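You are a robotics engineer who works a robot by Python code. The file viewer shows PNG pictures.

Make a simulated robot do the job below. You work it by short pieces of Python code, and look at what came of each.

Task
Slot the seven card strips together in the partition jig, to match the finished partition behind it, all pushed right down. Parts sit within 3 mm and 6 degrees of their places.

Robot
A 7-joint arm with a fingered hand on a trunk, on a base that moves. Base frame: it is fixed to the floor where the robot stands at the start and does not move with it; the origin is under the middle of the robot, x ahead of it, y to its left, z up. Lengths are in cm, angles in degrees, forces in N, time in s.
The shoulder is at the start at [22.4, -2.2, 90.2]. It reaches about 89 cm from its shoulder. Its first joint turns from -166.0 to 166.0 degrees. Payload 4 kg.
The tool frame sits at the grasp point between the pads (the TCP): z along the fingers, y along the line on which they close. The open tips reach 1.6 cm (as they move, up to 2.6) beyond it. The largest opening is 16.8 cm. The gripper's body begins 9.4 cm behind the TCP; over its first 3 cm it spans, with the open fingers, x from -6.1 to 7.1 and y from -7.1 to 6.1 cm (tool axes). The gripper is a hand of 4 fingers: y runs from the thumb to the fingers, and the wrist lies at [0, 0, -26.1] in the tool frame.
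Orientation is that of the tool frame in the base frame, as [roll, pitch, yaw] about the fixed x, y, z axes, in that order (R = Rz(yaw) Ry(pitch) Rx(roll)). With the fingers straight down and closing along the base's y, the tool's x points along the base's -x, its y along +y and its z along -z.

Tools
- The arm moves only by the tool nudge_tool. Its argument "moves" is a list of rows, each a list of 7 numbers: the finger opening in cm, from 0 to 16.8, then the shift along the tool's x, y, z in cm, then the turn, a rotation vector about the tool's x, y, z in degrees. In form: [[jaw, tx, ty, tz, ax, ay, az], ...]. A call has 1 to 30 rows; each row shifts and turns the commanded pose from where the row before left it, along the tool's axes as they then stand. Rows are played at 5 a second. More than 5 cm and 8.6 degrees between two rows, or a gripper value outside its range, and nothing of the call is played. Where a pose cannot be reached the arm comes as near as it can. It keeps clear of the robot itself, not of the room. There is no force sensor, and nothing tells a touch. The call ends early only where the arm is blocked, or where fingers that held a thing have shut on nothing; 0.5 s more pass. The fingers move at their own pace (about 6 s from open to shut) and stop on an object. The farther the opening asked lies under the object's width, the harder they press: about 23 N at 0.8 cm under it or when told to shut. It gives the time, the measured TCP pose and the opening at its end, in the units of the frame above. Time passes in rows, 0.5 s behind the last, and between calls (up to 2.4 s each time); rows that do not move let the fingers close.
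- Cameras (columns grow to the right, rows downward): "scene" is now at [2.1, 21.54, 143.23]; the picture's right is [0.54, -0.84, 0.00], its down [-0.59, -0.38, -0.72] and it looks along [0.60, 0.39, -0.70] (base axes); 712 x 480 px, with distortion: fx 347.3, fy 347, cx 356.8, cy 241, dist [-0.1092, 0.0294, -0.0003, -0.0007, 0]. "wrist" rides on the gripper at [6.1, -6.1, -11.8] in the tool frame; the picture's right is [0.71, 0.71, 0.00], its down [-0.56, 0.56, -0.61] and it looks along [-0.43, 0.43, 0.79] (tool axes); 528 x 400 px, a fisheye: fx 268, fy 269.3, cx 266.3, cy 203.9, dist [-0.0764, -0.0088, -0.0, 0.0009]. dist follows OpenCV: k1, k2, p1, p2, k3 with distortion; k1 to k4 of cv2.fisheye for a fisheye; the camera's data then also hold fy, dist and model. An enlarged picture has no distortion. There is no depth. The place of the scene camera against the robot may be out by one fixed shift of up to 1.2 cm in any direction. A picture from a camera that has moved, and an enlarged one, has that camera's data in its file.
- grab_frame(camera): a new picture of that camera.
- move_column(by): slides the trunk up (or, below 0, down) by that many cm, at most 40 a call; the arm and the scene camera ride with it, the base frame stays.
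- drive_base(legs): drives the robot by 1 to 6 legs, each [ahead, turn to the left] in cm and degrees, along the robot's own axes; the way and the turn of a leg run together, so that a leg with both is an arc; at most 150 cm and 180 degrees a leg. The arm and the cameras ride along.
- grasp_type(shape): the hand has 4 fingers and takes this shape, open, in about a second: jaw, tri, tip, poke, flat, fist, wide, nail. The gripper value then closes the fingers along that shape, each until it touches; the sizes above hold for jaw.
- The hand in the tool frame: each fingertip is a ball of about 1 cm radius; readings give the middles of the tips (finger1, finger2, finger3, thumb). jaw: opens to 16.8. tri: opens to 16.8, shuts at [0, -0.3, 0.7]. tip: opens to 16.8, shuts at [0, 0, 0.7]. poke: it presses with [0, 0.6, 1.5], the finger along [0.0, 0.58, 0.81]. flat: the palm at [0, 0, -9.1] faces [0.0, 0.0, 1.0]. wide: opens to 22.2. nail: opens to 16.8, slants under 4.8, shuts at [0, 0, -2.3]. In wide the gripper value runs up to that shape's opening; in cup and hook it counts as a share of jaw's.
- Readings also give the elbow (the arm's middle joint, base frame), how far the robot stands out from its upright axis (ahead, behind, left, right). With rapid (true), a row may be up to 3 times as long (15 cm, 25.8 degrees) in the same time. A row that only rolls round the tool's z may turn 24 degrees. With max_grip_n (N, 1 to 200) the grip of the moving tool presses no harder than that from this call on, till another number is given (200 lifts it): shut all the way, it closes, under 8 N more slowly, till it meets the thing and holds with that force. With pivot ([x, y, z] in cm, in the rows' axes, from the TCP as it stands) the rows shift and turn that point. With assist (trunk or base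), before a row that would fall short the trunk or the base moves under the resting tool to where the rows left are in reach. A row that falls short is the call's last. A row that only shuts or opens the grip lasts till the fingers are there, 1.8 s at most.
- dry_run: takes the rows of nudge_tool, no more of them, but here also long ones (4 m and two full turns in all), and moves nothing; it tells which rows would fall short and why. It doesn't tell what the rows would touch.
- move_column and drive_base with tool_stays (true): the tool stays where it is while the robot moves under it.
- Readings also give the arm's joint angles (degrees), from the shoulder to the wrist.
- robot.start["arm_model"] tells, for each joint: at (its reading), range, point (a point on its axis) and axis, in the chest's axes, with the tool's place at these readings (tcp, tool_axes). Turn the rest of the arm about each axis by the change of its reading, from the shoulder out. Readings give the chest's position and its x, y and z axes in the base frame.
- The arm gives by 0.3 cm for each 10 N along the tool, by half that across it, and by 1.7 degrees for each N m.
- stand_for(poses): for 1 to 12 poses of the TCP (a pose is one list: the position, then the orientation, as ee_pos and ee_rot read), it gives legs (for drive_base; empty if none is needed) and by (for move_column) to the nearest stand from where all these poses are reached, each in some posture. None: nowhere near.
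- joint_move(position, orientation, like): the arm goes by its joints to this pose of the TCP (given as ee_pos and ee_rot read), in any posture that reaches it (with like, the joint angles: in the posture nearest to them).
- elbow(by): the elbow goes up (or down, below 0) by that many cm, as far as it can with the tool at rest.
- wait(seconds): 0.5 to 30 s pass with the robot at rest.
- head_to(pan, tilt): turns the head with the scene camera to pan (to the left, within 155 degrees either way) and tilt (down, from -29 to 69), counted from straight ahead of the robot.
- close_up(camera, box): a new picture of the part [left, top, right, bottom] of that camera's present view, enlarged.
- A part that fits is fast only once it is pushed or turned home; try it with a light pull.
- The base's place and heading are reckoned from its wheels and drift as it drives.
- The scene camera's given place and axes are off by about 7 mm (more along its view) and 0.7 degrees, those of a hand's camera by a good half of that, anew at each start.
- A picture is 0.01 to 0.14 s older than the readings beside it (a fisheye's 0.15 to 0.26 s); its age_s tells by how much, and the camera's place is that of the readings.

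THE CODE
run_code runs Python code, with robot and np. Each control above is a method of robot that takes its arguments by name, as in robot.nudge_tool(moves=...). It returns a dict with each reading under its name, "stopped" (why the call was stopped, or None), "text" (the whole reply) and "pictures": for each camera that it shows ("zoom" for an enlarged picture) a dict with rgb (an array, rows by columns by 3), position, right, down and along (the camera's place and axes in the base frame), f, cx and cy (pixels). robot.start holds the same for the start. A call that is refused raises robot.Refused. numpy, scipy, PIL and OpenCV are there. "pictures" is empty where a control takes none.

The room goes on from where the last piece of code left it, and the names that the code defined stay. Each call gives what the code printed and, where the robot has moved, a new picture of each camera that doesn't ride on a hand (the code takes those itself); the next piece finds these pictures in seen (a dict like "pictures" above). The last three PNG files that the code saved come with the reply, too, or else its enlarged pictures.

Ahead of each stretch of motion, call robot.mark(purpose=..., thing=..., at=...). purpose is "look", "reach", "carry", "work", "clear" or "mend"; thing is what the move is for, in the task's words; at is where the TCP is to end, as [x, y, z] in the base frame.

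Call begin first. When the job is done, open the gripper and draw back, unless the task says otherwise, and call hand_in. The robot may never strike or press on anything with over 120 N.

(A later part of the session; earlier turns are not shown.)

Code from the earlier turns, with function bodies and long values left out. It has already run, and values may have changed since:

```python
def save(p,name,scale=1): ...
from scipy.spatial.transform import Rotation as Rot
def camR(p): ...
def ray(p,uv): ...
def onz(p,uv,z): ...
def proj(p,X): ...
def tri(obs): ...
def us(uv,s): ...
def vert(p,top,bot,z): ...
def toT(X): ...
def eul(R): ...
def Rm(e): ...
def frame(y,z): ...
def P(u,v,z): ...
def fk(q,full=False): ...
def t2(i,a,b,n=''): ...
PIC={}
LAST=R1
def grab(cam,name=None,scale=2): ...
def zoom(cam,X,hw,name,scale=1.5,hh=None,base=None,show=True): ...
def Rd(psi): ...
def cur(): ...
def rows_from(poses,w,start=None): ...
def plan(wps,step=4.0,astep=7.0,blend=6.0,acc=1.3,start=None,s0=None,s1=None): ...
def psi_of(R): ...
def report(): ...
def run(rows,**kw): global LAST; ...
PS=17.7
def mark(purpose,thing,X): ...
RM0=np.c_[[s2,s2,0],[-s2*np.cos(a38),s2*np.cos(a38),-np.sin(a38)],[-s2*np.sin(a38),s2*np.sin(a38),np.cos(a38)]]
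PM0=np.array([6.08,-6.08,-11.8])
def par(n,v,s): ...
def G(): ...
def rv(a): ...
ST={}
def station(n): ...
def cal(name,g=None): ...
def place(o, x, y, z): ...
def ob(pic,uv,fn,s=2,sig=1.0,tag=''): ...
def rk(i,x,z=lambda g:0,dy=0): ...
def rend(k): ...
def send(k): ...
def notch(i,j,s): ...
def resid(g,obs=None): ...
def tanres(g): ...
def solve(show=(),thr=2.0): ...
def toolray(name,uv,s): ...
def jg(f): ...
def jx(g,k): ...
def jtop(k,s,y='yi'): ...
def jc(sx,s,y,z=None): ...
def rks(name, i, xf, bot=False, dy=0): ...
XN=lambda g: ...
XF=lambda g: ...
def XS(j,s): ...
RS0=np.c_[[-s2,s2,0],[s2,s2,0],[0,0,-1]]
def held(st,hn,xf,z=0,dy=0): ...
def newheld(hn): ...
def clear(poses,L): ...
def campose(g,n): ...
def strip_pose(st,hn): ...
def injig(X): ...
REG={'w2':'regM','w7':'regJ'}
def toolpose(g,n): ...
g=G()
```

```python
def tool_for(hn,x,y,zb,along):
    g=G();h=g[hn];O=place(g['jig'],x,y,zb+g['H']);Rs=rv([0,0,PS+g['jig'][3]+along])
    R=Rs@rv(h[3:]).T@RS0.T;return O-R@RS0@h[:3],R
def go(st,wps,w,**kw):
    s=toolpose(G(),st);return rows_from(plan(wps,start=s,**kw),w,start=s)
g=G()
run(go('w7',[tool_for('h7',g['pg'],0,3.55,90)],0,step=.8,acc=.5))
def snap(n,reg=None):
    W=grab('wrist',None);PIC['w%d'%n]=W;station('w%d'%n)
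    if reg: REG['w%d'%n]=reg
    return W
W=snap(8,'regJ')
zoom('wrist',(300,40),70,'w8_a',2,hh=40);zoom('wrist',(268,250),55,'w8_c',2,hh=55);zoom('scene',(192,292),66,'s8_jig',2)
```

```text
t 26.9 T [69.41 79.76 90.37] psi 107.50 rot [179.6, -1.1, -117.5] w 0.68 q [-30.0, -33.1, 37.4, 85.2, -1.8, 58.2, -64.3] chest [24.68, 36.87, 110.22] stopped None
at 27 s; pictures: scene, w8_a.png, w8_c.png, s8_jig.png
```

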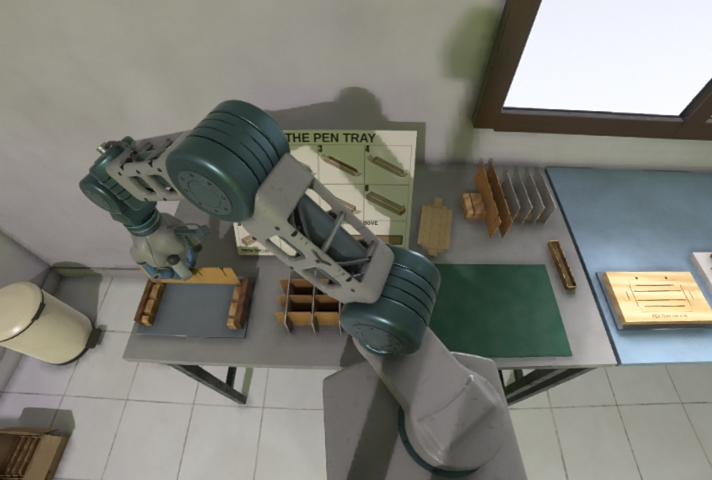

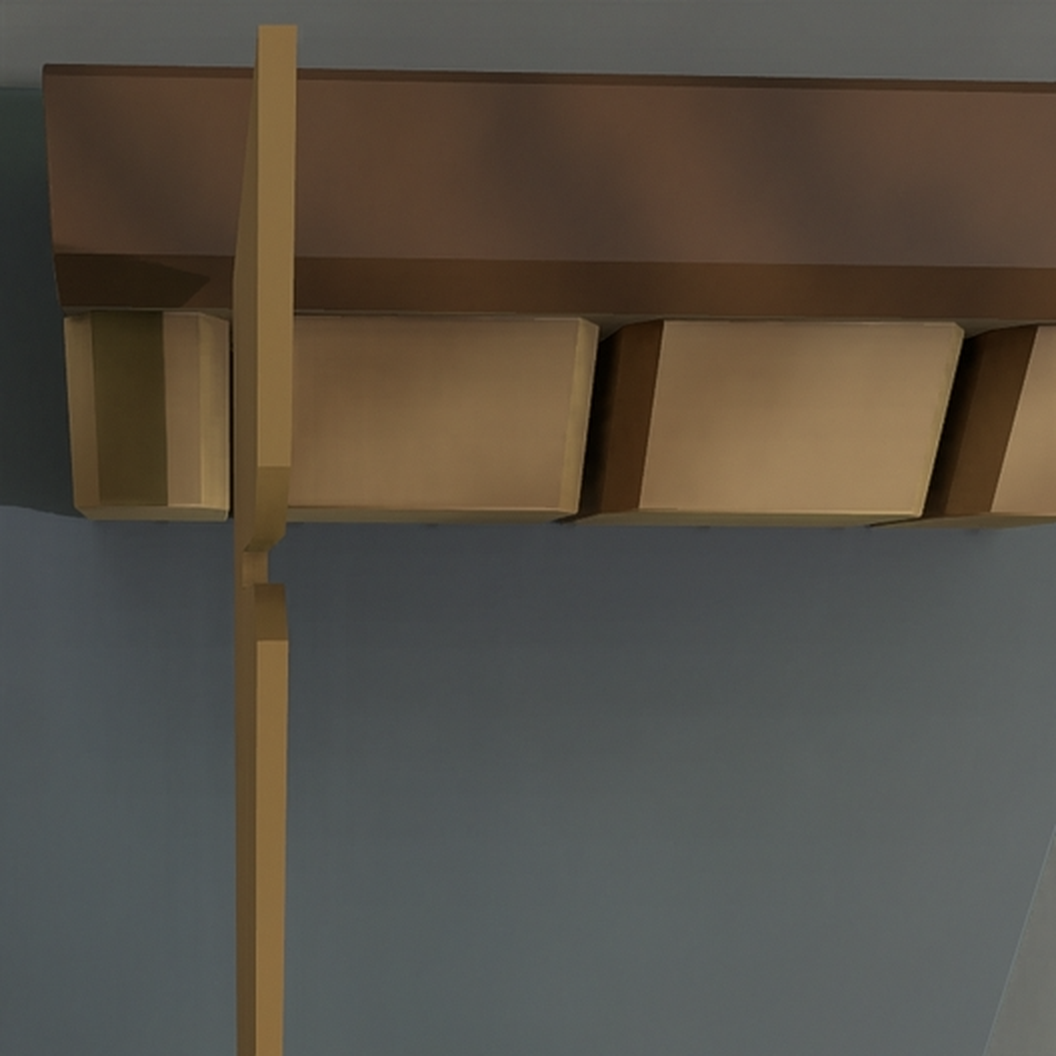

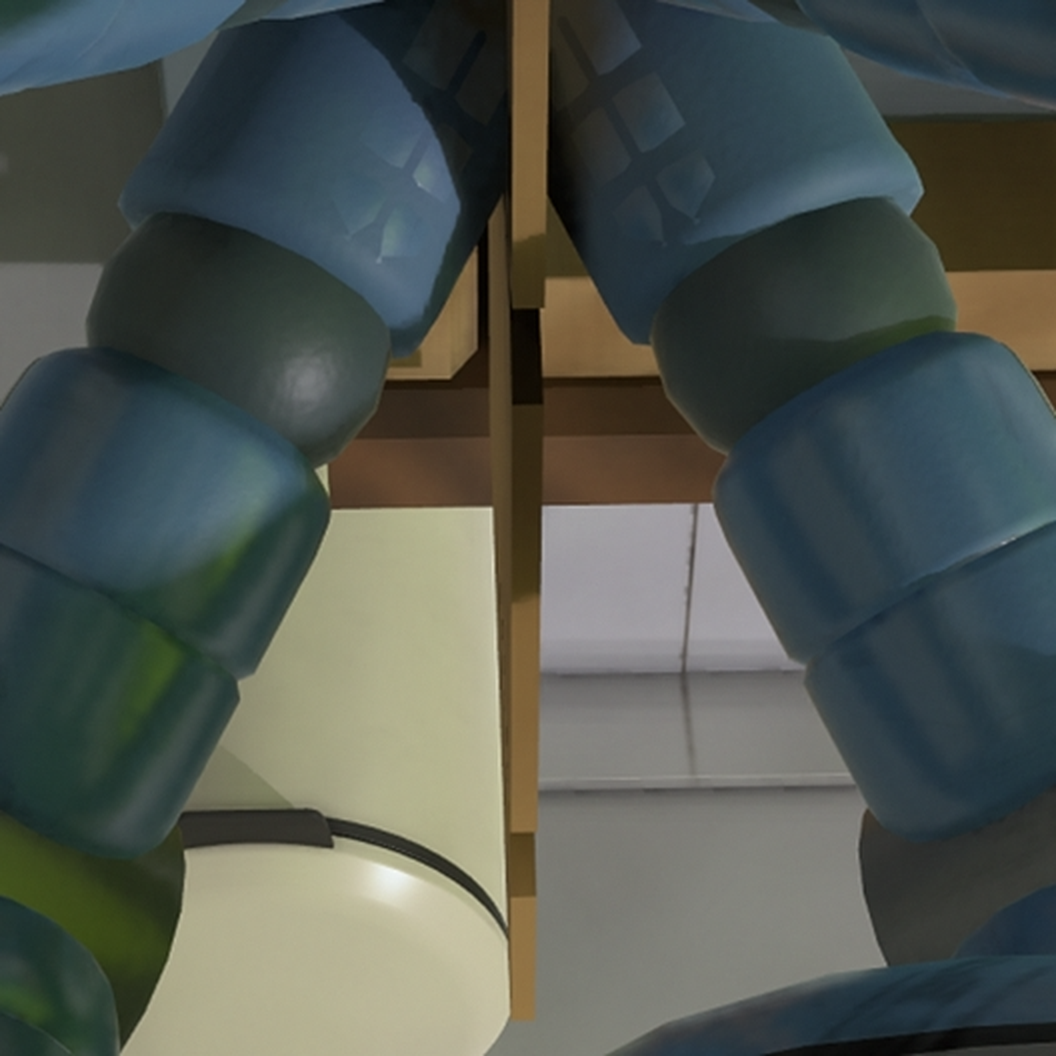

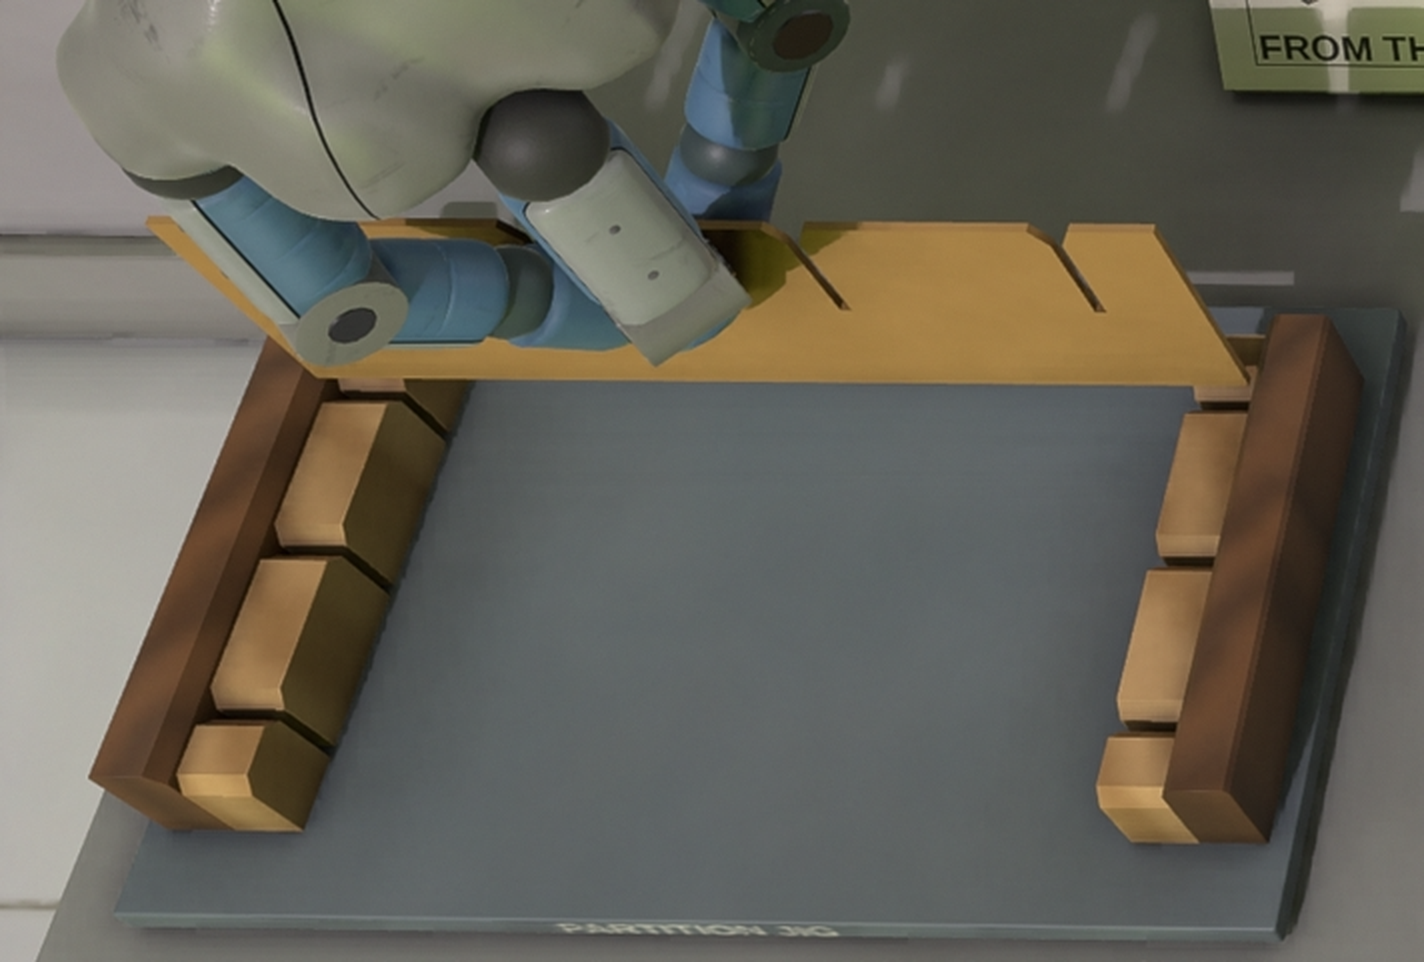

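```python
for k,uv in {7:(99,507),3:(638,512),1:(991,516)}.items(): ob('w8_a',uv,jtop(k,-1),tag=f'R{k}')
for k,uv in {7:(91,311),3:(664,321),1:(1038,325)}.items(): ob('w8_a',uv,jtop(k,-1,'yw'),tag=f'Rw{k}')
for a,uv in [((1,-1,'yo','hw'),(44,64)),((1,-1,'yc','hw'),(55,252))]: ob('w8_a',uv,jc(*a),tag=str(a))
ob('w8_c',(331,509),jc(1,1,'yo','hw'),sig=1.5,tag='far wall');ob('w8_c',(450,379),jtop(6,1,'yw'),sig=1.5,tag='Lw6')
newheld('h8')
def obheld(st,hn,L):
    for pic,uv,xf,z,dy in L: ob(pic,uv,held(st,hn,xf,z,dy),tag='held')
obheld('w8','h8',[('w8_a',(278,25),XN,0,0),('w8_a',(272.5,641),XS(0,1),0,0),('w8_a',(274,466),XS(0,-1),0,0),('w8_a',(233,278),XN,1,-.1),('w8_c',(527,308),XS(2,-1),0,0),('w8_c',(526.5,404),XS(2,1),0,0),('w8_c',(523.5,832),XS(3,-1),0,0),('w8_c',(522,1020),XF,0,0),
   ('s8_jig',(1155,224),XN,0,-.1),('s8_jig',(1247,386),XN,1,.1),('s8_jig',(150,215),XF,0,-.1),('s8_jig',(316,378),XF,1,.1),('s8_jig',(1069,224),XS(0,-1),0,-.1),('s8_jig',(804,222),XS(1,-1),0,-.1)])
solve(['mount','jig','h8','st_w8','regJ'])
g=G()
for z in (0,1): E=injig(np.array([held('w8','h8',xf,z)(g) for xf in (XN,XF)]));print(E)
if np.abs(E[:,0]-g['pg']).max()<.15 and abs(E[:,1].mean())<.15:
    run(go('w8',[tool_for('h8',g['pg'],0,3.1,90),tool_for('h8',g['pg'],0,-.08,90)],0,step=.6,acc=.4,blend=.3))
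    print(toT(tool_for('h8',g['pg'],0,-.08,90)[0]))
    W=snap(9,'regJ')
    zoom('wrist',(300,40),70,'w9_a',2,hh=40);zoom('wrist',(268,250),55,'w9_c',2,hh=55);zoom('scene',(192,292),66,'s9_jig',2)
```

```text
its 2 rms 0.48 bad [('w2_sam', 'b0rb', [-2.0, 0.2]), ('w6_a', 'held', [0.2, -3.0])]
mount [-0.519, 0.236, 0.603, 0.028, 0.473, 0.005] +- [0.05, 0.05, 0.11, 0.06, 0.11, 0.13]
jig [65.951, 79.886, 80.047, -0.317] +- [0.16, 0.18, 0.22, 0.14]
h8 [0.009, 0.02, 0.163, -1.409, -0.465, 0.15] +- [0.07, 0.02, 0.12, 0.17, 0.09, 0.15]
st_w8 [-0.002, -0.017, 0.005, -0.007, 0.016, 0.005] +- [0.03, 0.03, 0.03, 0.06, 0.07, 0.05]
regJ [0.269, 0.003, -0.141, 0.001, -0.011, -0.016] +- [0.15, 0.15, 0.15, 0.08, 0.09, 0.08]
[[  3.77 -10.62  10.38]
 [  3.68  10.37  10.36]]
[[  3.8  -10.63   3.38]
 [  3.71  10.36   3.36]]
t 28.8 T [69.55 79.95 86.95] psi 107.49 rot [179.0, -1.6, -117.5] w 0.61 q [-30.0, -32.7, 41.7, 85.2, -2.4, 54.1, -64.3] chest [24.68, 36.86, 110.23] stopped None
[[69.79 79.85 86.8 ]]
at 29 s; pictures: scene, w9_a.png, w9_c.png, s9_jig.png
```

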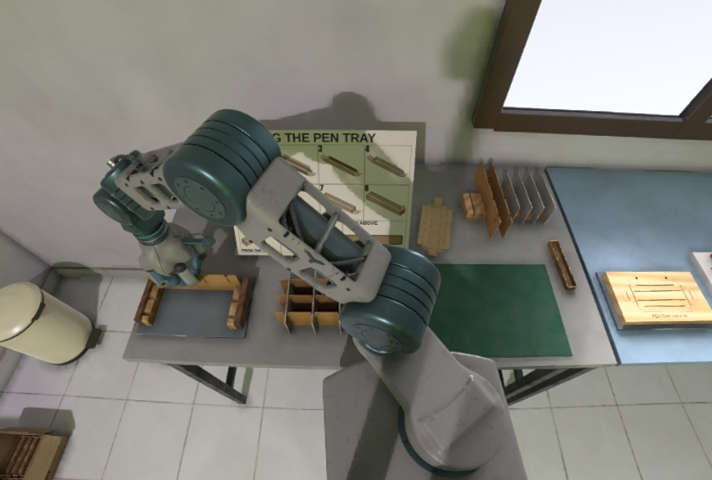

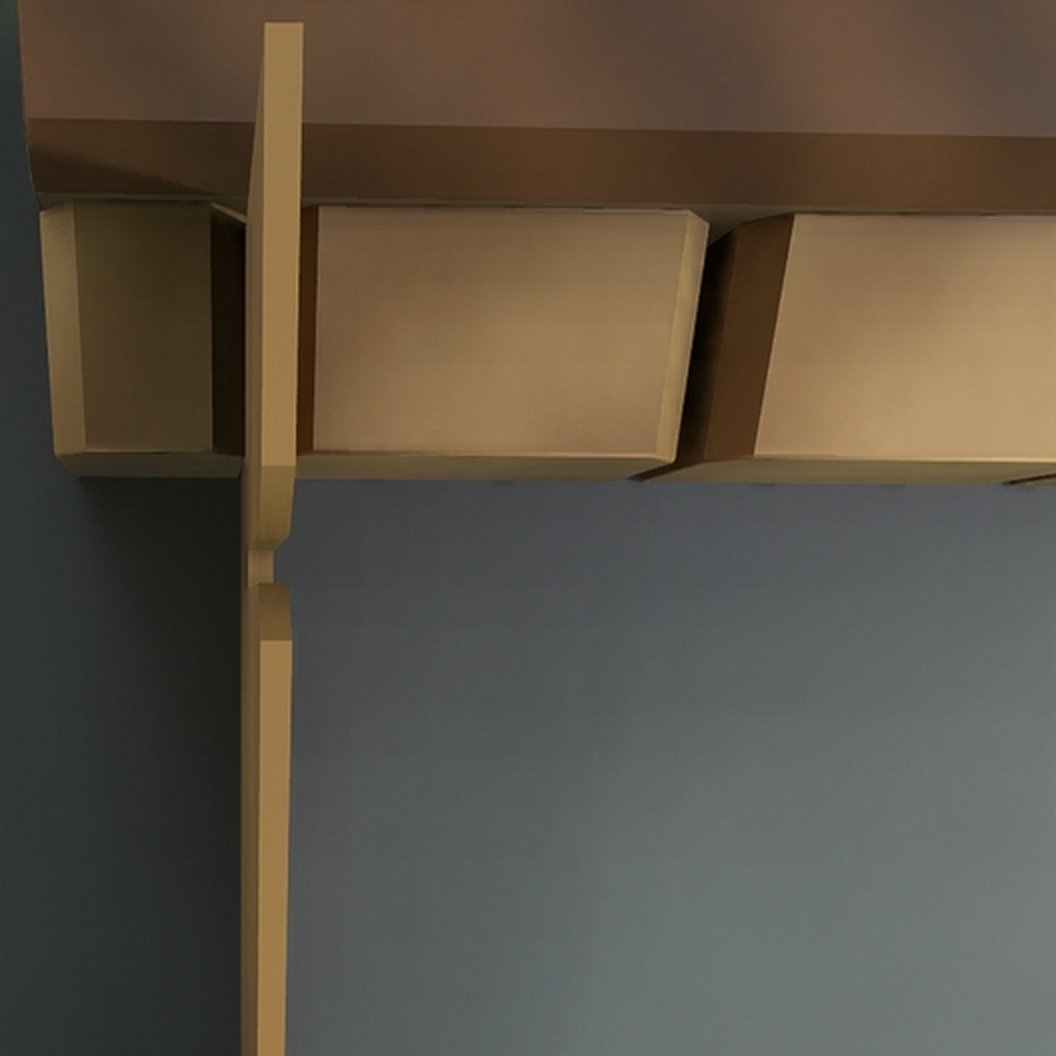

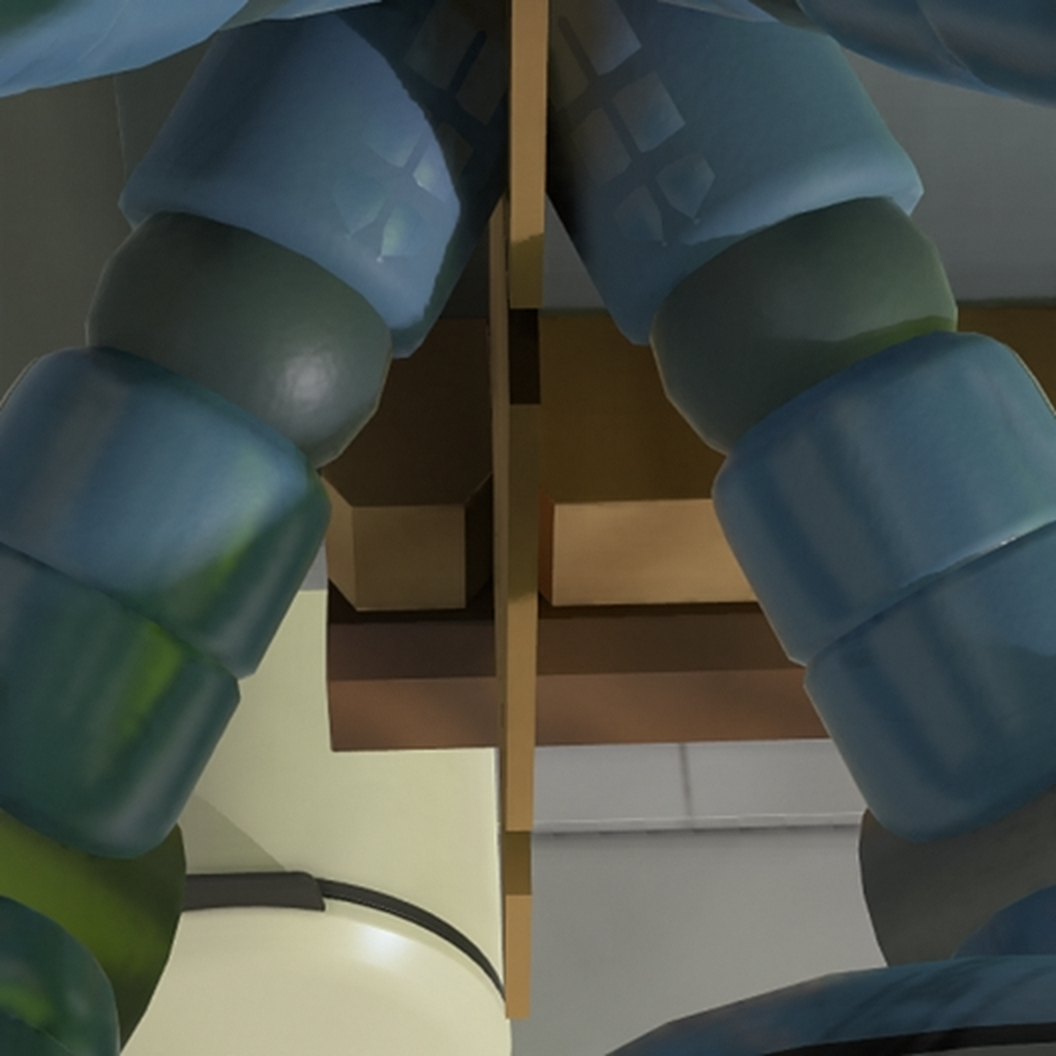

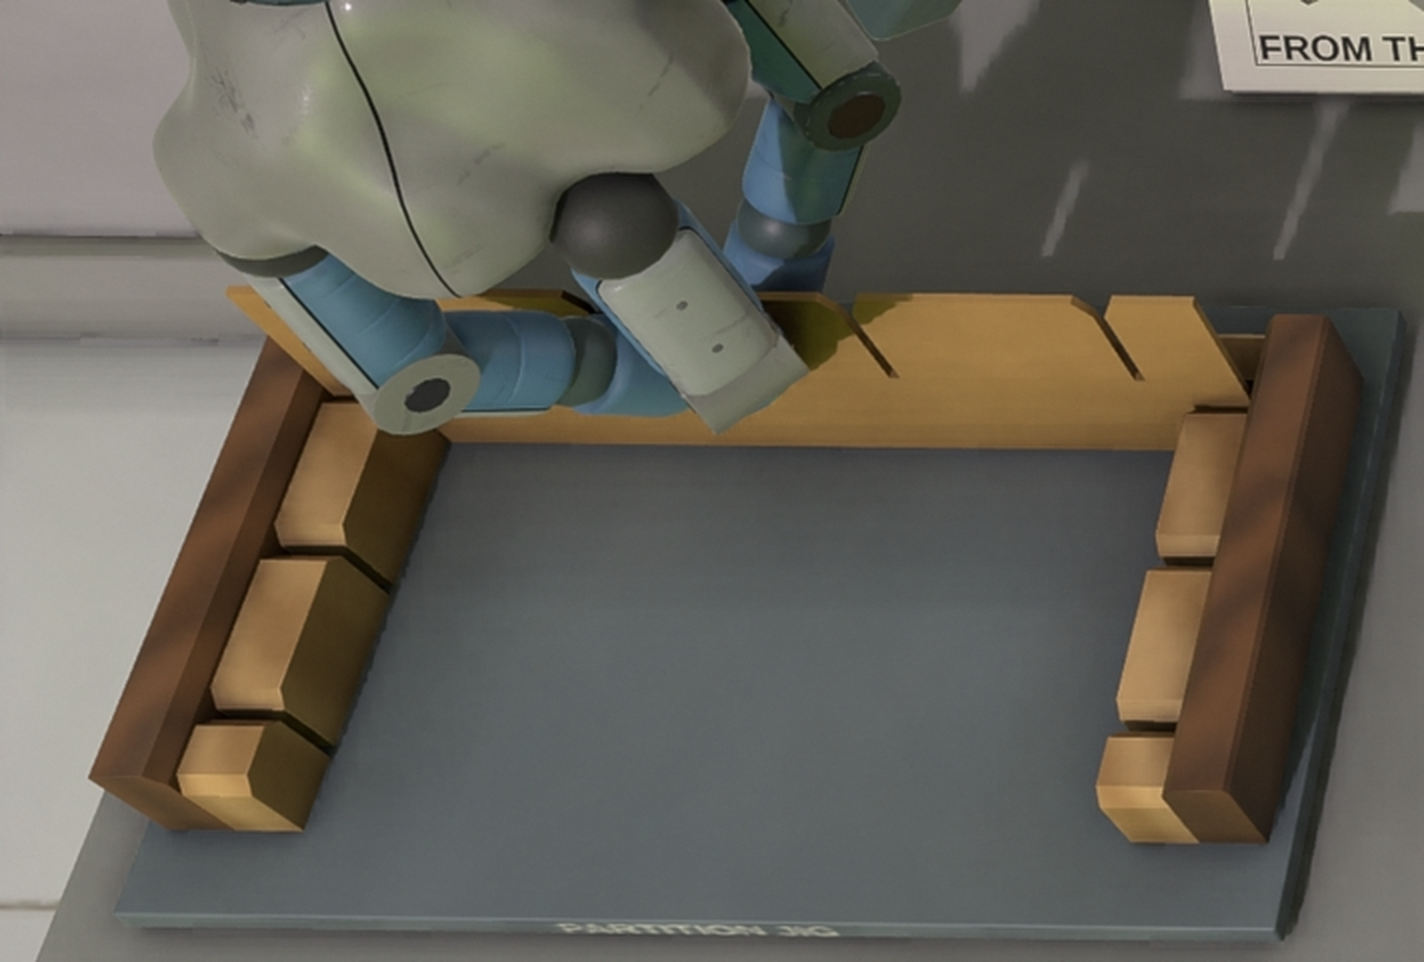

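```python
for k,uv in {7:(86,452),6:(213,452),5:(312,452),3:(754,458)}.items(): ob('w9_a',uv,jtop(k,-1),tag=f'R{k}')
for k,uv in {7:(73,201),6:(211,203),5:(319,205),3:(795,213)}.items(): ob('w9_a',uv,jtop(k,-1,'yw'),tag=f'Rw{k}')
ob('w9_a',(28,117),jc(1,-1,'yc','hw'))
ob('w9_c',(332,751),jc(1,1,'yo','hw'),sig=1.5,tag='far wall');ob('w9_c',(328,681),jc(1,1,'yc','hw'),sig=1.5,tag='far wall')
for k,uv in {7:(353,506),6:(463,504),5:(555,502)}.items(): ob('w9_c',uv,jtop(k,1),tag=f'L{k}',sig=1.5)
for k,uv in {7:(357,610),6:(464,608),5:(552,606)}.items(): ob('w9_c',uv,jtop(k,1,'yw'),tag=f'Lw{k}',sig=1.5)
newheld('h9')
obheld('w9','h9',[('w9_a',(284,22),XN,0,0),('w9_a',(276,641),XS(0,1),0,0),('w9_a',(278.5,465),XS(0,-1),0,0),('w9_c',(525.5,308),XS(2,-1),0,0),('w9_c',(524,404),XS(2,1),0,0),('w9_c',(519,831),XS(3,-1),0,0),('w9_c',(517,1018),XF,0,0),
   ('s9_jig',(1194,296),XN,0,-.1),('s9_jig',(230,286),XF,0,-.1),('s9_jig',(1111,295),XS(0,-1),0,-.1),('s9_jig',(857,293),XS(1,-1),0,-.1),('s9_jig',(1140,381),XS(0,0),.5,.1),('s9_jig',(895,378),XS(1,0),.5,.1)])
solve(['mount','jig','h9','st_w9','regJ','hb','hw','H','Lb','yw'])
g=G()
for z in (0,1): E=injig(np.array([held('w9','h9',xf,z)(g) for xf in (XN,XF)]));print(E)
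print(injig(onz(cal('s9_jig'),us([(500,442.5),(800,447),(1150,451)],2),g['jig'][2])))
```

```text
its 3 rms 0.48 bad [('w2_sam', 'b0rb', [-2.1, 0.2]), ('w6_a', 'held', [0.2, -3.0])]
mount [-0.518, 0.234, 0.596, 0.031, 0.476, 0.006] +- [0.05, 0.05, 0.11, 0.06, 0.11, 0.12]
jig [65.934, 79.89, 80.047, -0.301] +- [0.16, 0.17, 0.21, 0.14]
h9 [0.003, 0.016, 0.175, -0.252, -0.374, -0.042] +- [0.07, 0.02, 0.12, 0.62, 0.11, 0.15]
st_w9 [0.05, -0.0, -0.003, -0.022, -0.028, -0.021] +- [0.02, 0.02, 0.03, 0.06, 0.07, 0.05]
regJ [0.281, 0.007, -0.148, -0.007, -0.014, -0.019] +- [0.15, 0.15, 0.15, 0.07, 0.09, 0.08]
hb [2.571] +- [0.03]
hw [3.093] +- [0.04]
H [7.003] +- [0.03]
Lb [20.994] +- [0.06]
yw [10.504] +- [0.03]
[[  3.91 -10.43   7.01]
 [  3.9   10.56   6.96]]
[[  3.72 -10.45   0.01]
 [  3.72  10.54  -0.04]]
[[ 3.68  7.77  0.  ]
 [ 3.66  0.76  0.  ]
 [ 3.67 -7.4   0.  ]]
at 29 s; pictures: none, as the robot has not moved
```

```python
def release_and_return(thing,nxt,X,w=2.2,up=3.5):
    p,R=cur();g=G();PR=PS+g['rack'][3];dp=psi_of(R)-PR
    mark('clear',thing,p+[0,0,up])
    run([[w,0,0,0,0,0,0]]+rows_from(plan([(p+[0,0,up],R)],step=1.5,acc=.8,s1=2),w))
    if LAST['stopped']: return
    p,R=cur()
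    poses=plan([(p+[0,0,6],R),(P(76,48,101),Rd(PR+dp*.65)),(P(78,15,100),Rd(PR+dp*.2)),(X+[0,0,4],Rd(PR)),(X,Rd(PR))],blend=[5,14,12,3],step=4.5)
    c=clear(poses[2:],0);print(len(poses),c)
    assert min(c)>4
    mark('reach',nxt,X-[0,0,3]);run(rows_from(poses,w));print(toT(X),PR)
g=G();X=place(g['rack'],0,2*g['rack'][4]-.2,2.6)
release_and_return('first long card strip','second long card strip',X)
W=snap(10)
zoom('scene',(192,292),66,'s10_jig',1.5);zoom('wrist',(225,75),75,'w10_a',2,hh=75);zoom('wrist',(250,200),80,'w10_c',2,hh=80)
```

```text
t 30.9 T [69.58 80.12 90.34] psi 107.49 rot [179.0, -1.6, -117.5] w 2.22 q [-30.2, -32.4, 38.1, 84.1, -2.7, 58.8, -64.1] chest [24.68, 36.89, 110.22] stopped None
24 (np.float64(9.2), np.float64(11.7))
t 36.2 T [94.61  8.54 90.19] psi 18.50 rot [179.8, 0.2, 153.5] w 2.2 q [34.1, -11.5, 29.9, 98.4, -0.1, 51.5, -62.6] chest [24.68, 36.85, 110.22] stopped None
[[95.11  8.93 89.96]] 19.007642923712446
at 36 s; pictures: scene, s10_jig.png, w10_a.png, w10_c.png
```

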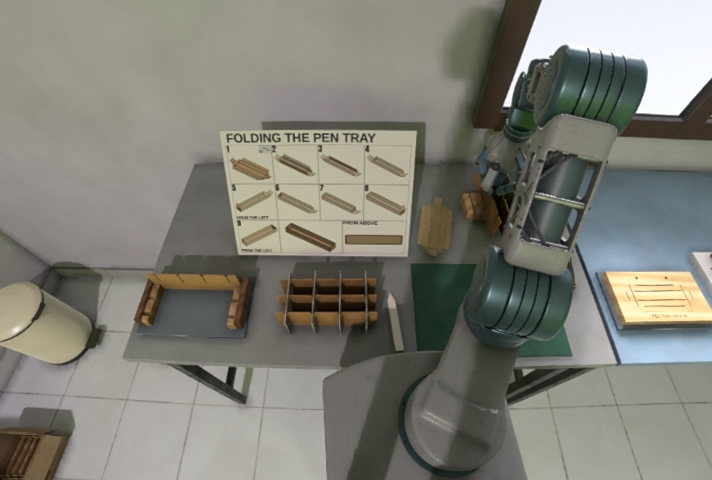

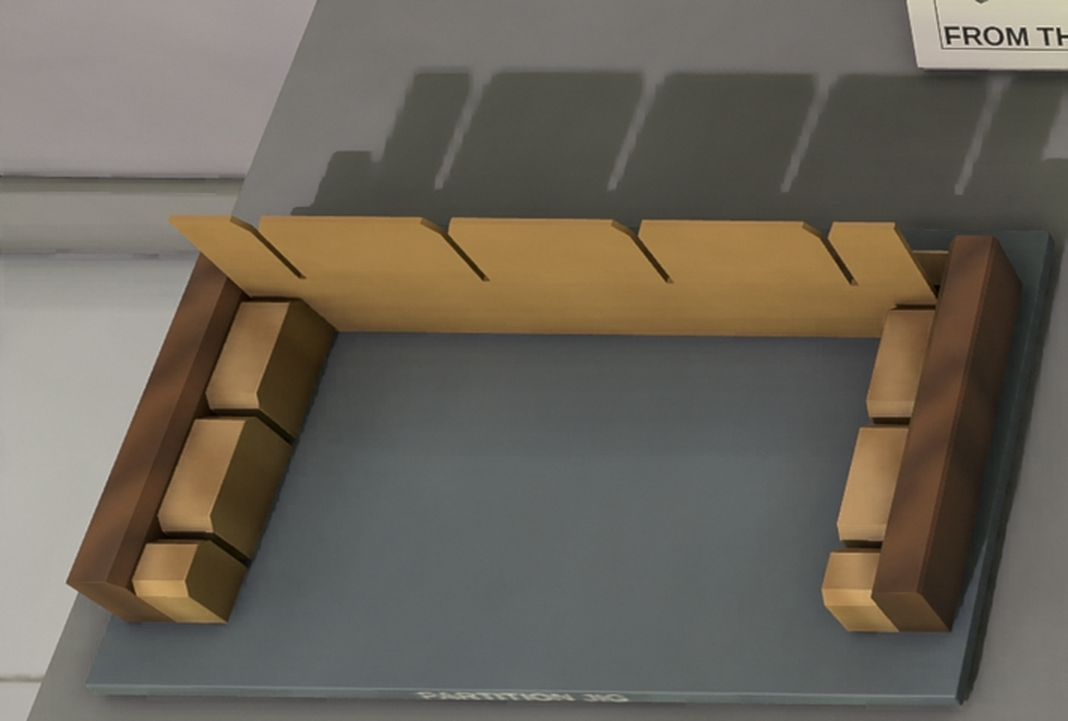

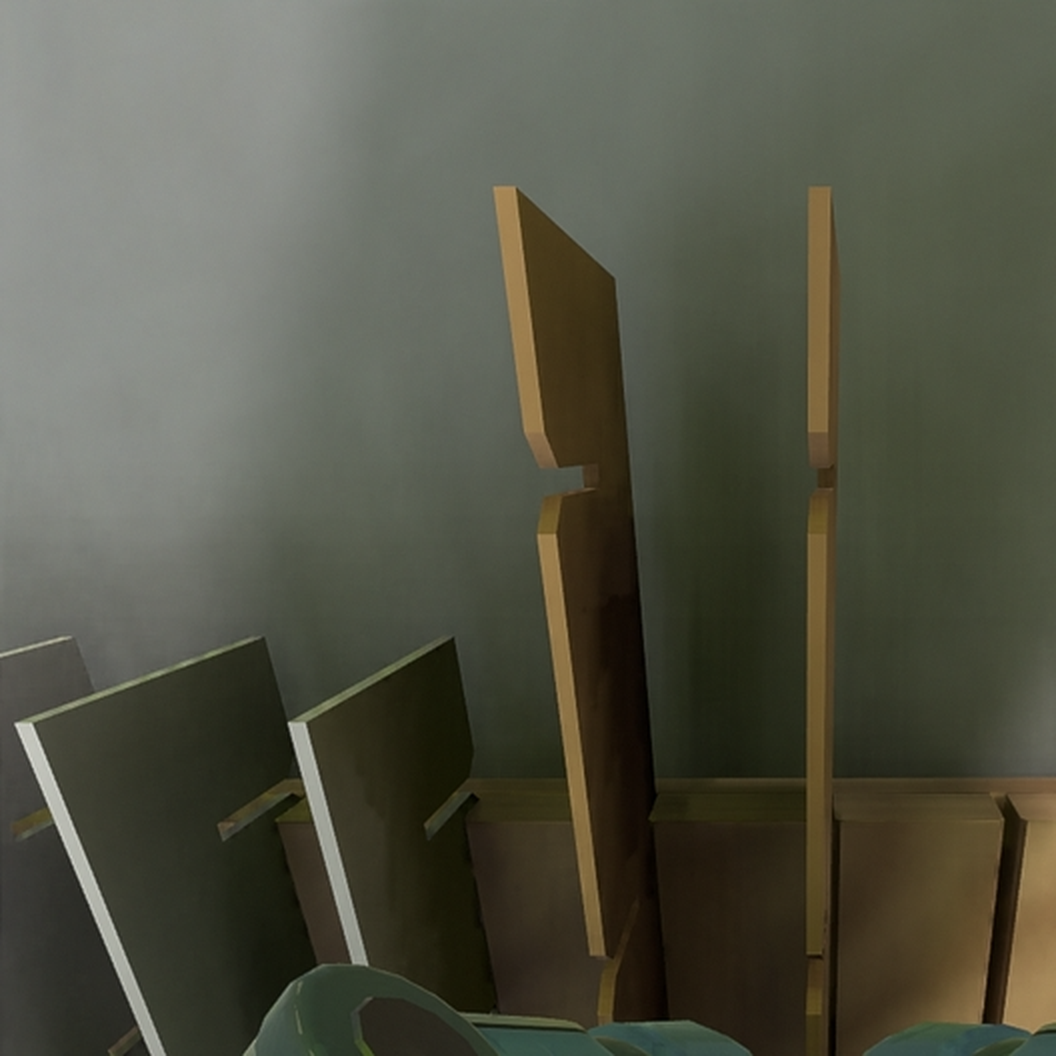

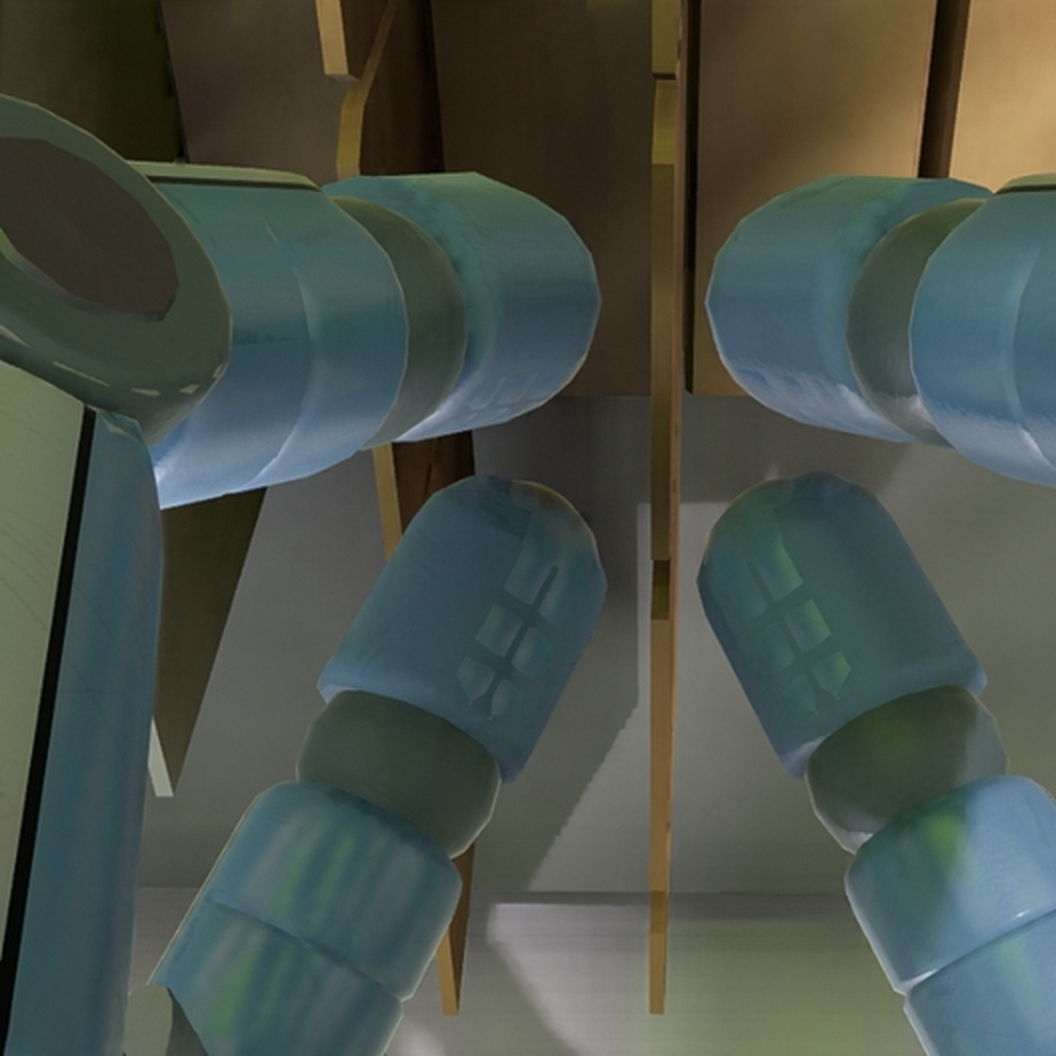

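```python
import re,ast
def cmd():
    def tips(row):
        t=robot.dry_run(moves=[[LAST['width'] if LAST['width']>1.2 else 0]+row+[0,0,0]])['text'];m=re.search(r'base frame\): (\[\[.*\]\])',t)
        return np.array(ast.literal_eval(m.group(1))).mean(0)
    a=tips([0,0,0]);x=tips([150,0,0])-a;y=tips([0,150,0])-a
    R=Rot.from_matrix(np.c_[x/150,y/150,np.cross(x,y)/150**2]).as_matrix()
    return a-R@np.mean(LAST['fingertips'],0),R
try:
    pc,Rc=cmd();print(toT(pc),psi_of(Rc),eul(Rc))
except Exception as e: print('cmd failed',e)
par('r1b',[0,-.3,0,0],np.array([.2,.4,.2,.5]))
for k,uv in dict(b2n=(504,186),g0n=(296.5,722),g1n=(22.5,723),g0nb=(448,636),g1nb=(258,636),g2nb=(68,636)).items(): ob('w10_a',uv,rend(k),tag=k)
for k,uv in dict(b2f=(451,1015),g0f=(165,796)).items(): ob('w10_c',uv,rend(k),tag=k)
ob('w10_a',(547,534),notch(2,0,1));ob('w10_a',(597,955),notch(2,1,-1))
ob('w10_a',(820,186),rks('r1b',1,XN));ob('w10_a',(817.5,534),rks('r1b',1,XS(0,1)));ob('w10_c',(657,1013),rks('r1b',1,XF));ob('w10_c',(660.5,560),rks('r1b',1,XS(2,-1)))
solve(['mount','rack','r1b','st_w10'])
def inrack(X):
    g=G();T=toT(X)-g['rack'][:3];return T@rv([0,0,g['rack'][3]])
p,R=toolpose(G(),'w10');print(inrack(p),psi_of(R),eul(R))
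```

```text
[[94.78  8.77 90.21]] 18.802322812645265 [179.85   0.19 153.8 ]
its 2 rms 0.47 bad [('w2_sam', 'b0rb', [-2.1, 0.2]), ('w6_a', 'held', [0.2, -3.0])]
mount [-0.519, 0.236, 0.588, 0.055, 0.474, -0.011] +- [0.05, 0.05, 0.11, 0.05, 0.11, 0.12]
rack [95.248, 2.699, 87.388, 1.292, 3.213] +- [0.08, 0.03, 0.13, 0.15, 0.01]
r1b [0.006, -0.303, 0.0, -0.041] +- [0.01, 0.02, 0.2, 0.1]
st_w10 [-0.018, 0.027, -0.046, -0.003, 0.04, 0.066] +- [0.02, 0.02, 0.02, 0.06, 0.06, 0.05]
[[-0.56  6.02  2.76]] 18.627404559140345 [179.87   0.17 153.63]
at 36 s; pictures: scene
```

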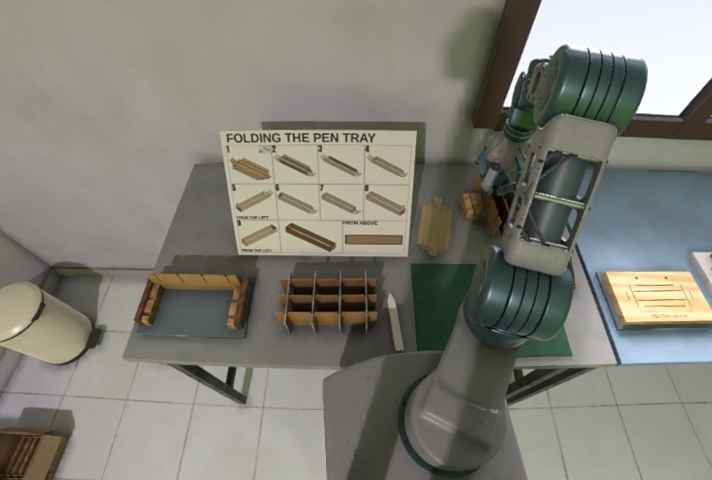

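```python
def pick(st,i,lean=0,dx=0,z=-.15,side=.15,w=2.2):
    g=G();R=Rd(PS+g['rack'][3]);y=(3-i)*g['rack'][4]
    wps=[(place(g['rack'],dx,y+lean+.05,1.8),R),(place(g['rack'],dx,y+lean+.12,.8),R),(place(g['rack'],dx,y+side,z),R)]
    s=toolpose(g,st);poses=plan(wps,start=s,step=.8,acc=.5,blend=.4)
    ws=[w]*len(poses)+[w,0,0,0];E=(place(g['rack'],dx,y,z),R);poses+=[poses[-1],E,E,E]
    run(rows_from(poses,ws,start=s));print(inrack(cur()[0]),LAST['fingertips'])
def carry(thing,L,X,psi,Xend):
    g=G();s=cmd();p,R=s;PR=PS+g['rack'][3];dp=psi-PR
    X=X-g['regJ'][:3]
    T=toT(X)[0]
    poses=plan([(p+[0,0,11],R),(P(76,14,104),Rd(PR+dp*.5)),(P(76,48,104),Rd(PR+dp*.92)),(P(T[0]+.3,T[1]-1,99),Rd(psi)),(X,Rd(psi))],blend=[3.5,11,14,5],step=4.7,s0=.9,s1=1.4,start=s)
    rows=rows_from(poses,0,start=s);c=clear(poses,L);t=robot.dry_run(moves=rows[:30])['text'];print(len(rows),c,t[:60])
    assert c[0]>4 and c[1]>3 and t.startswith('every')
    mark('carry',thing,Xend);run(rows);print(toT(X),psi)
pick('w10',1,lean=-.3)
assert .45<LAST['width']<.9
g=G();carry('second long card strip',21,place(g['jig'],0,0,11.3),PS+90+g['jig'][3],place(g['jig'],0,0,6.8))
W=snap(11,'regJ')
zoom('wrist',(268,40),70,'w11_a',2,hh=40);zoom('wrist',(268,250),55,'w11_c',2,hh=55);zoom('scene',(192,292),66,'s11_jig',2)
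```

```text
t 38.7 T [95.27  9.14 87.16] psi 19.10 rot [179.8, 0.2, 154.1] w 0.33 q [33.4, -11.5, 34.3, 97.9, -0.1, 47.6, -62.4] chest [24.69, 36.85, 110.22] stopped None
[[ 0.17  6.44 -0.23]] [[1.14, -0.01, 0.68], [-0.04, 1.1, 0.75], [-1.07, 0.0, 0.6], [0.04, -1.21, 0.73]]
Traceback (most recent call last):
  File "code35", line 17, in <module>
    assert .45<LAST['width']<.9
           ^^^^^^^^^^^^^^^^^^^^
AssertionError
at 39 s; pictures: scene
```

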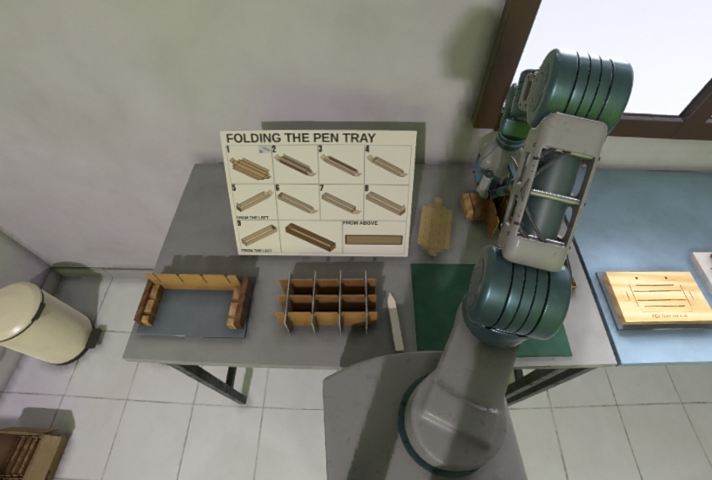

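```python
W=grab('wrist');PIC['wx']=W
zoom('wrist',(250,215),85,'wx_c',2,hh=85);print(LAST['text'])
```

```text
clock: 38.7
ee_pos: [87.98, 37.67, 87.16]
ee_rot: [179.8, 0.2, 154.1]
width: 0.33
shape: jaw
fingertips: [[1.14, -0.01, 0.68], [-0.04, 1.1, 0.75], [-1.07, 0.0, 0.6], [0.04, -1.21, 0.73]]
joint angles: [33.4, -11.5, 34.3, 97.9, -0.1, 47.6, -62.4]
elbow: [63.93, 37.09, 129.73]
joints allow a turn about the tool's z of: [250.0, -110.0]
trunk travel left (down, up): [-58.6, 0.4]
robot x, y, heading: [24.67, 36.53, 23.4]
stands out: [64.3, 26.1, 26.7, 30.5]
chest position: [24.69, 36.85, 110.22]
chest axes: [[0.9168, 0.3993, 0.0], [-0.3993, 0.9168, 0.0001], [0.0, 0.0, 1.0]]
head pan, tilt: [-4.9, 55.0]
at 39 s; pictures: wx_c.png
```

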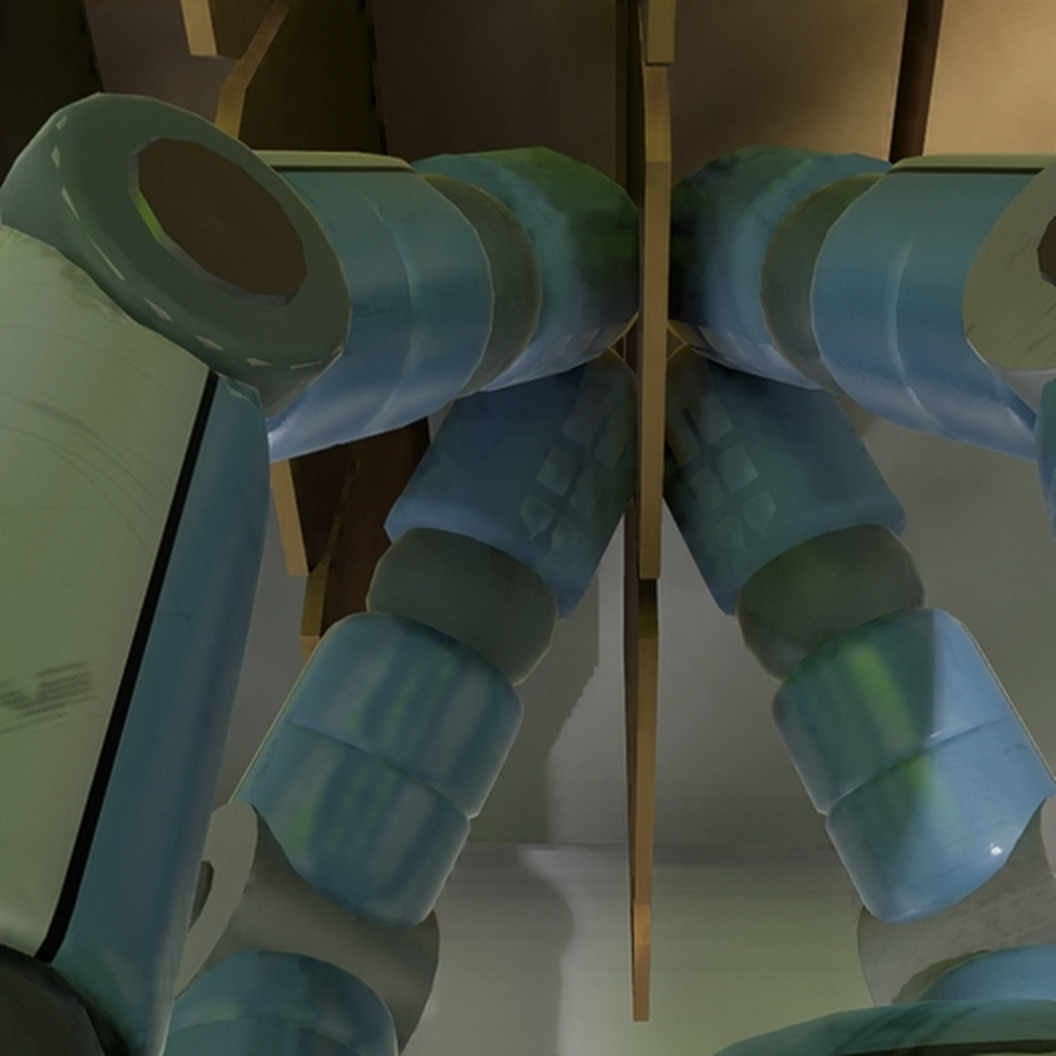

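```python
g=G();mark('carry','second long card strip',place(g['jig'],0,0,6.8))
p,R=cur()
run([[0,0,0,0,0,0,0]]*2+rows_from(plan([(p+[0,0,8],R)],step=2.5,acc=.8),0));print(LAST['fingertips'])
zoom('wrist',(250,215),85,'wx_c',2,hh=85)
```

```text
t 40.9 T [95.21  9.12 95.33] psi 19.10 rot [179.8, 0.2, 154.1] w 0.26 q [32.9, -11.0, 25.8, 93.7, -0.1, 60.3, -62.4] chest [24.7, 36.85, 110.22] stopped None
[[1.05, -0.05, 0.72], [-0.03, 1.05, 0.56], [-1.07, 0.0, 0.6], [0.0, -1.07, 0.75]]
at 41 s; pictures: scene, wx_c.png
```

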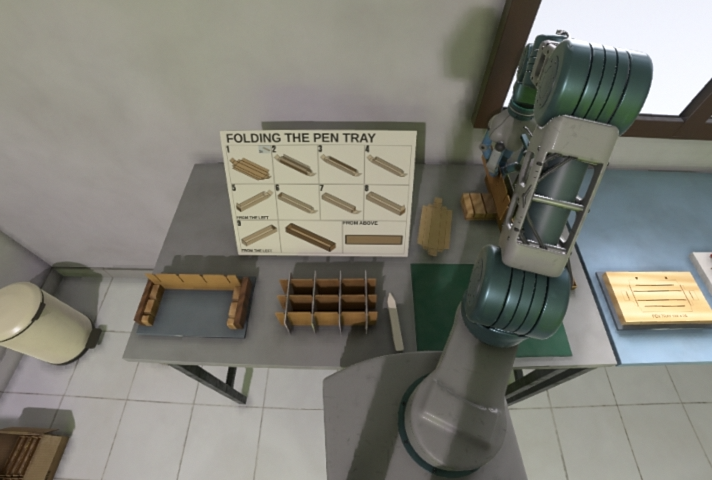

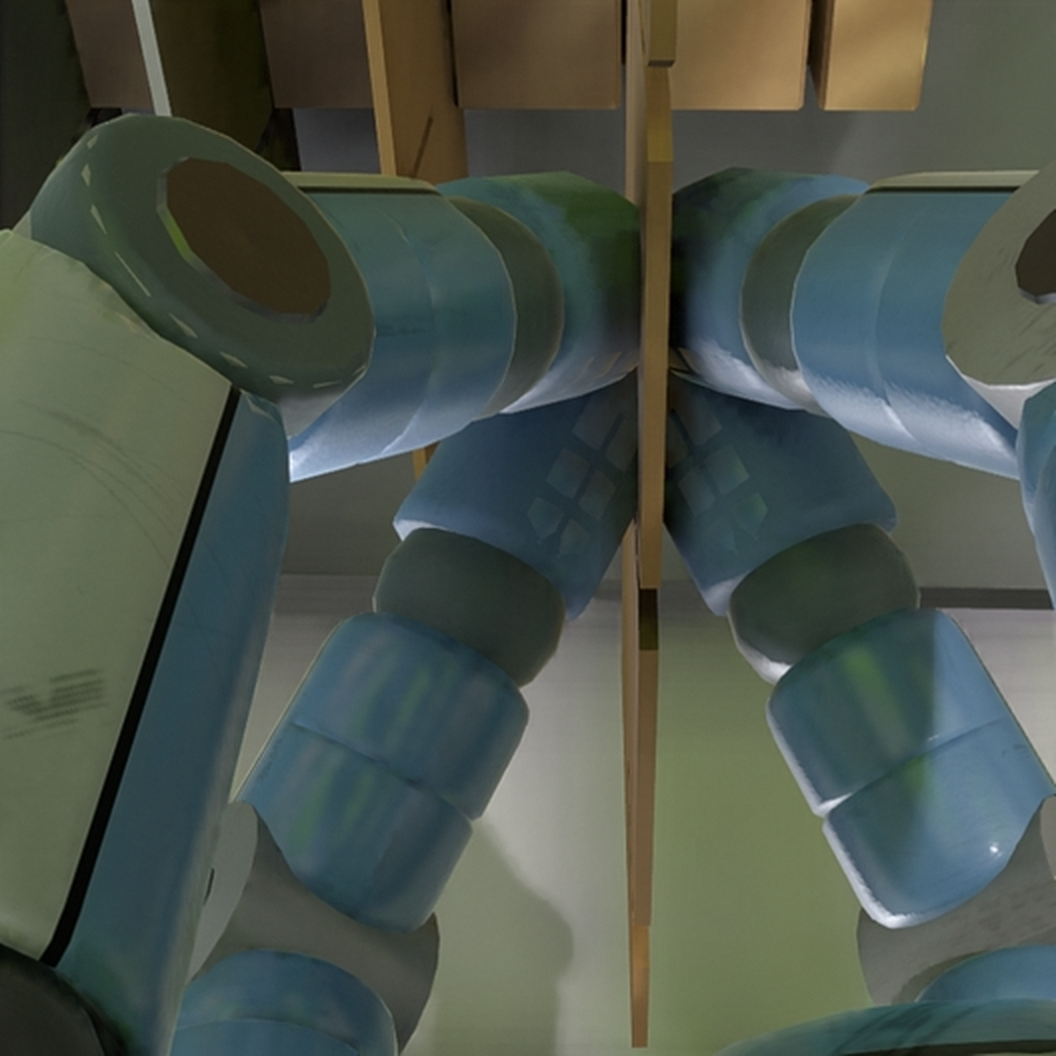

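```python
def carry(thing,L,X,psi,Xend):
    g=G();s=cmd();p,R=s;PR=PS+g['rack'][3];dp=psi-PR
    X=X-g['regJ'][:3]
    T=toT(X)[0]
    wps=[(np.r_[p[:2],98.3],R),(P(76,14,104),Rd(PR+dp*.5)),(P(76,48,104),Rd(PR+dp*.92)),(P(T[0]+.3,T[1]-1,max(99,T[2]+5)),Rd(psi)),(X,Rd(psi))];bl=[3.5,11,14,5]
    if p[2]>94: wps=wps[1:];bl=bl[1:]
    poses=plan(wps,blend=bl,step=4.7,s0=.9,s1=1.4,start=s)
    rows=rows_from(poses,0,start=s);c=clear(poses,L);t=robot.dry_run(moves=rows[:30])['text'];print(len(rows),c,t[:60])
    assert c[0]>4 and c[1]>3 and t.startswith('every')
    mark('carry',thing,Xend);run(rows);print(toT(X),psi)
g=G();carry('second long card strip',21,place(g['jig'],0,0,11.3),PS+90+g['jig'][3],place(g['jig'],0,0,6.8))
W=snap(11,'regJ')
zoom('wrist',(268,40),70,'w11_a',2,hh=40);zoom('wrist',(268,255),58,'w11_c',2,hh=58);zoom('scene',(192,292),66,'s11_jig',2)
```

```text
26 (np.float64(6.4), np.float64(7.7)) every row is in reach
fingertips at the last pose, as now be
t 46.6 T [65.48 80.03 91.44] psi 107.30 rot [179.9, -0.2, -117.7] w 0.28 q [-30.4, -38.2, 33.5, 89.4, -0.4, 57.1, -59.8] chest [24.68, 36.87, 110.21] stopped None
[[65.67 79.96 91.5 ]] 107.40250856910136
at 47 s; pictures: scene, w11_a.png, w11_c.png, s11_jig.png
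```

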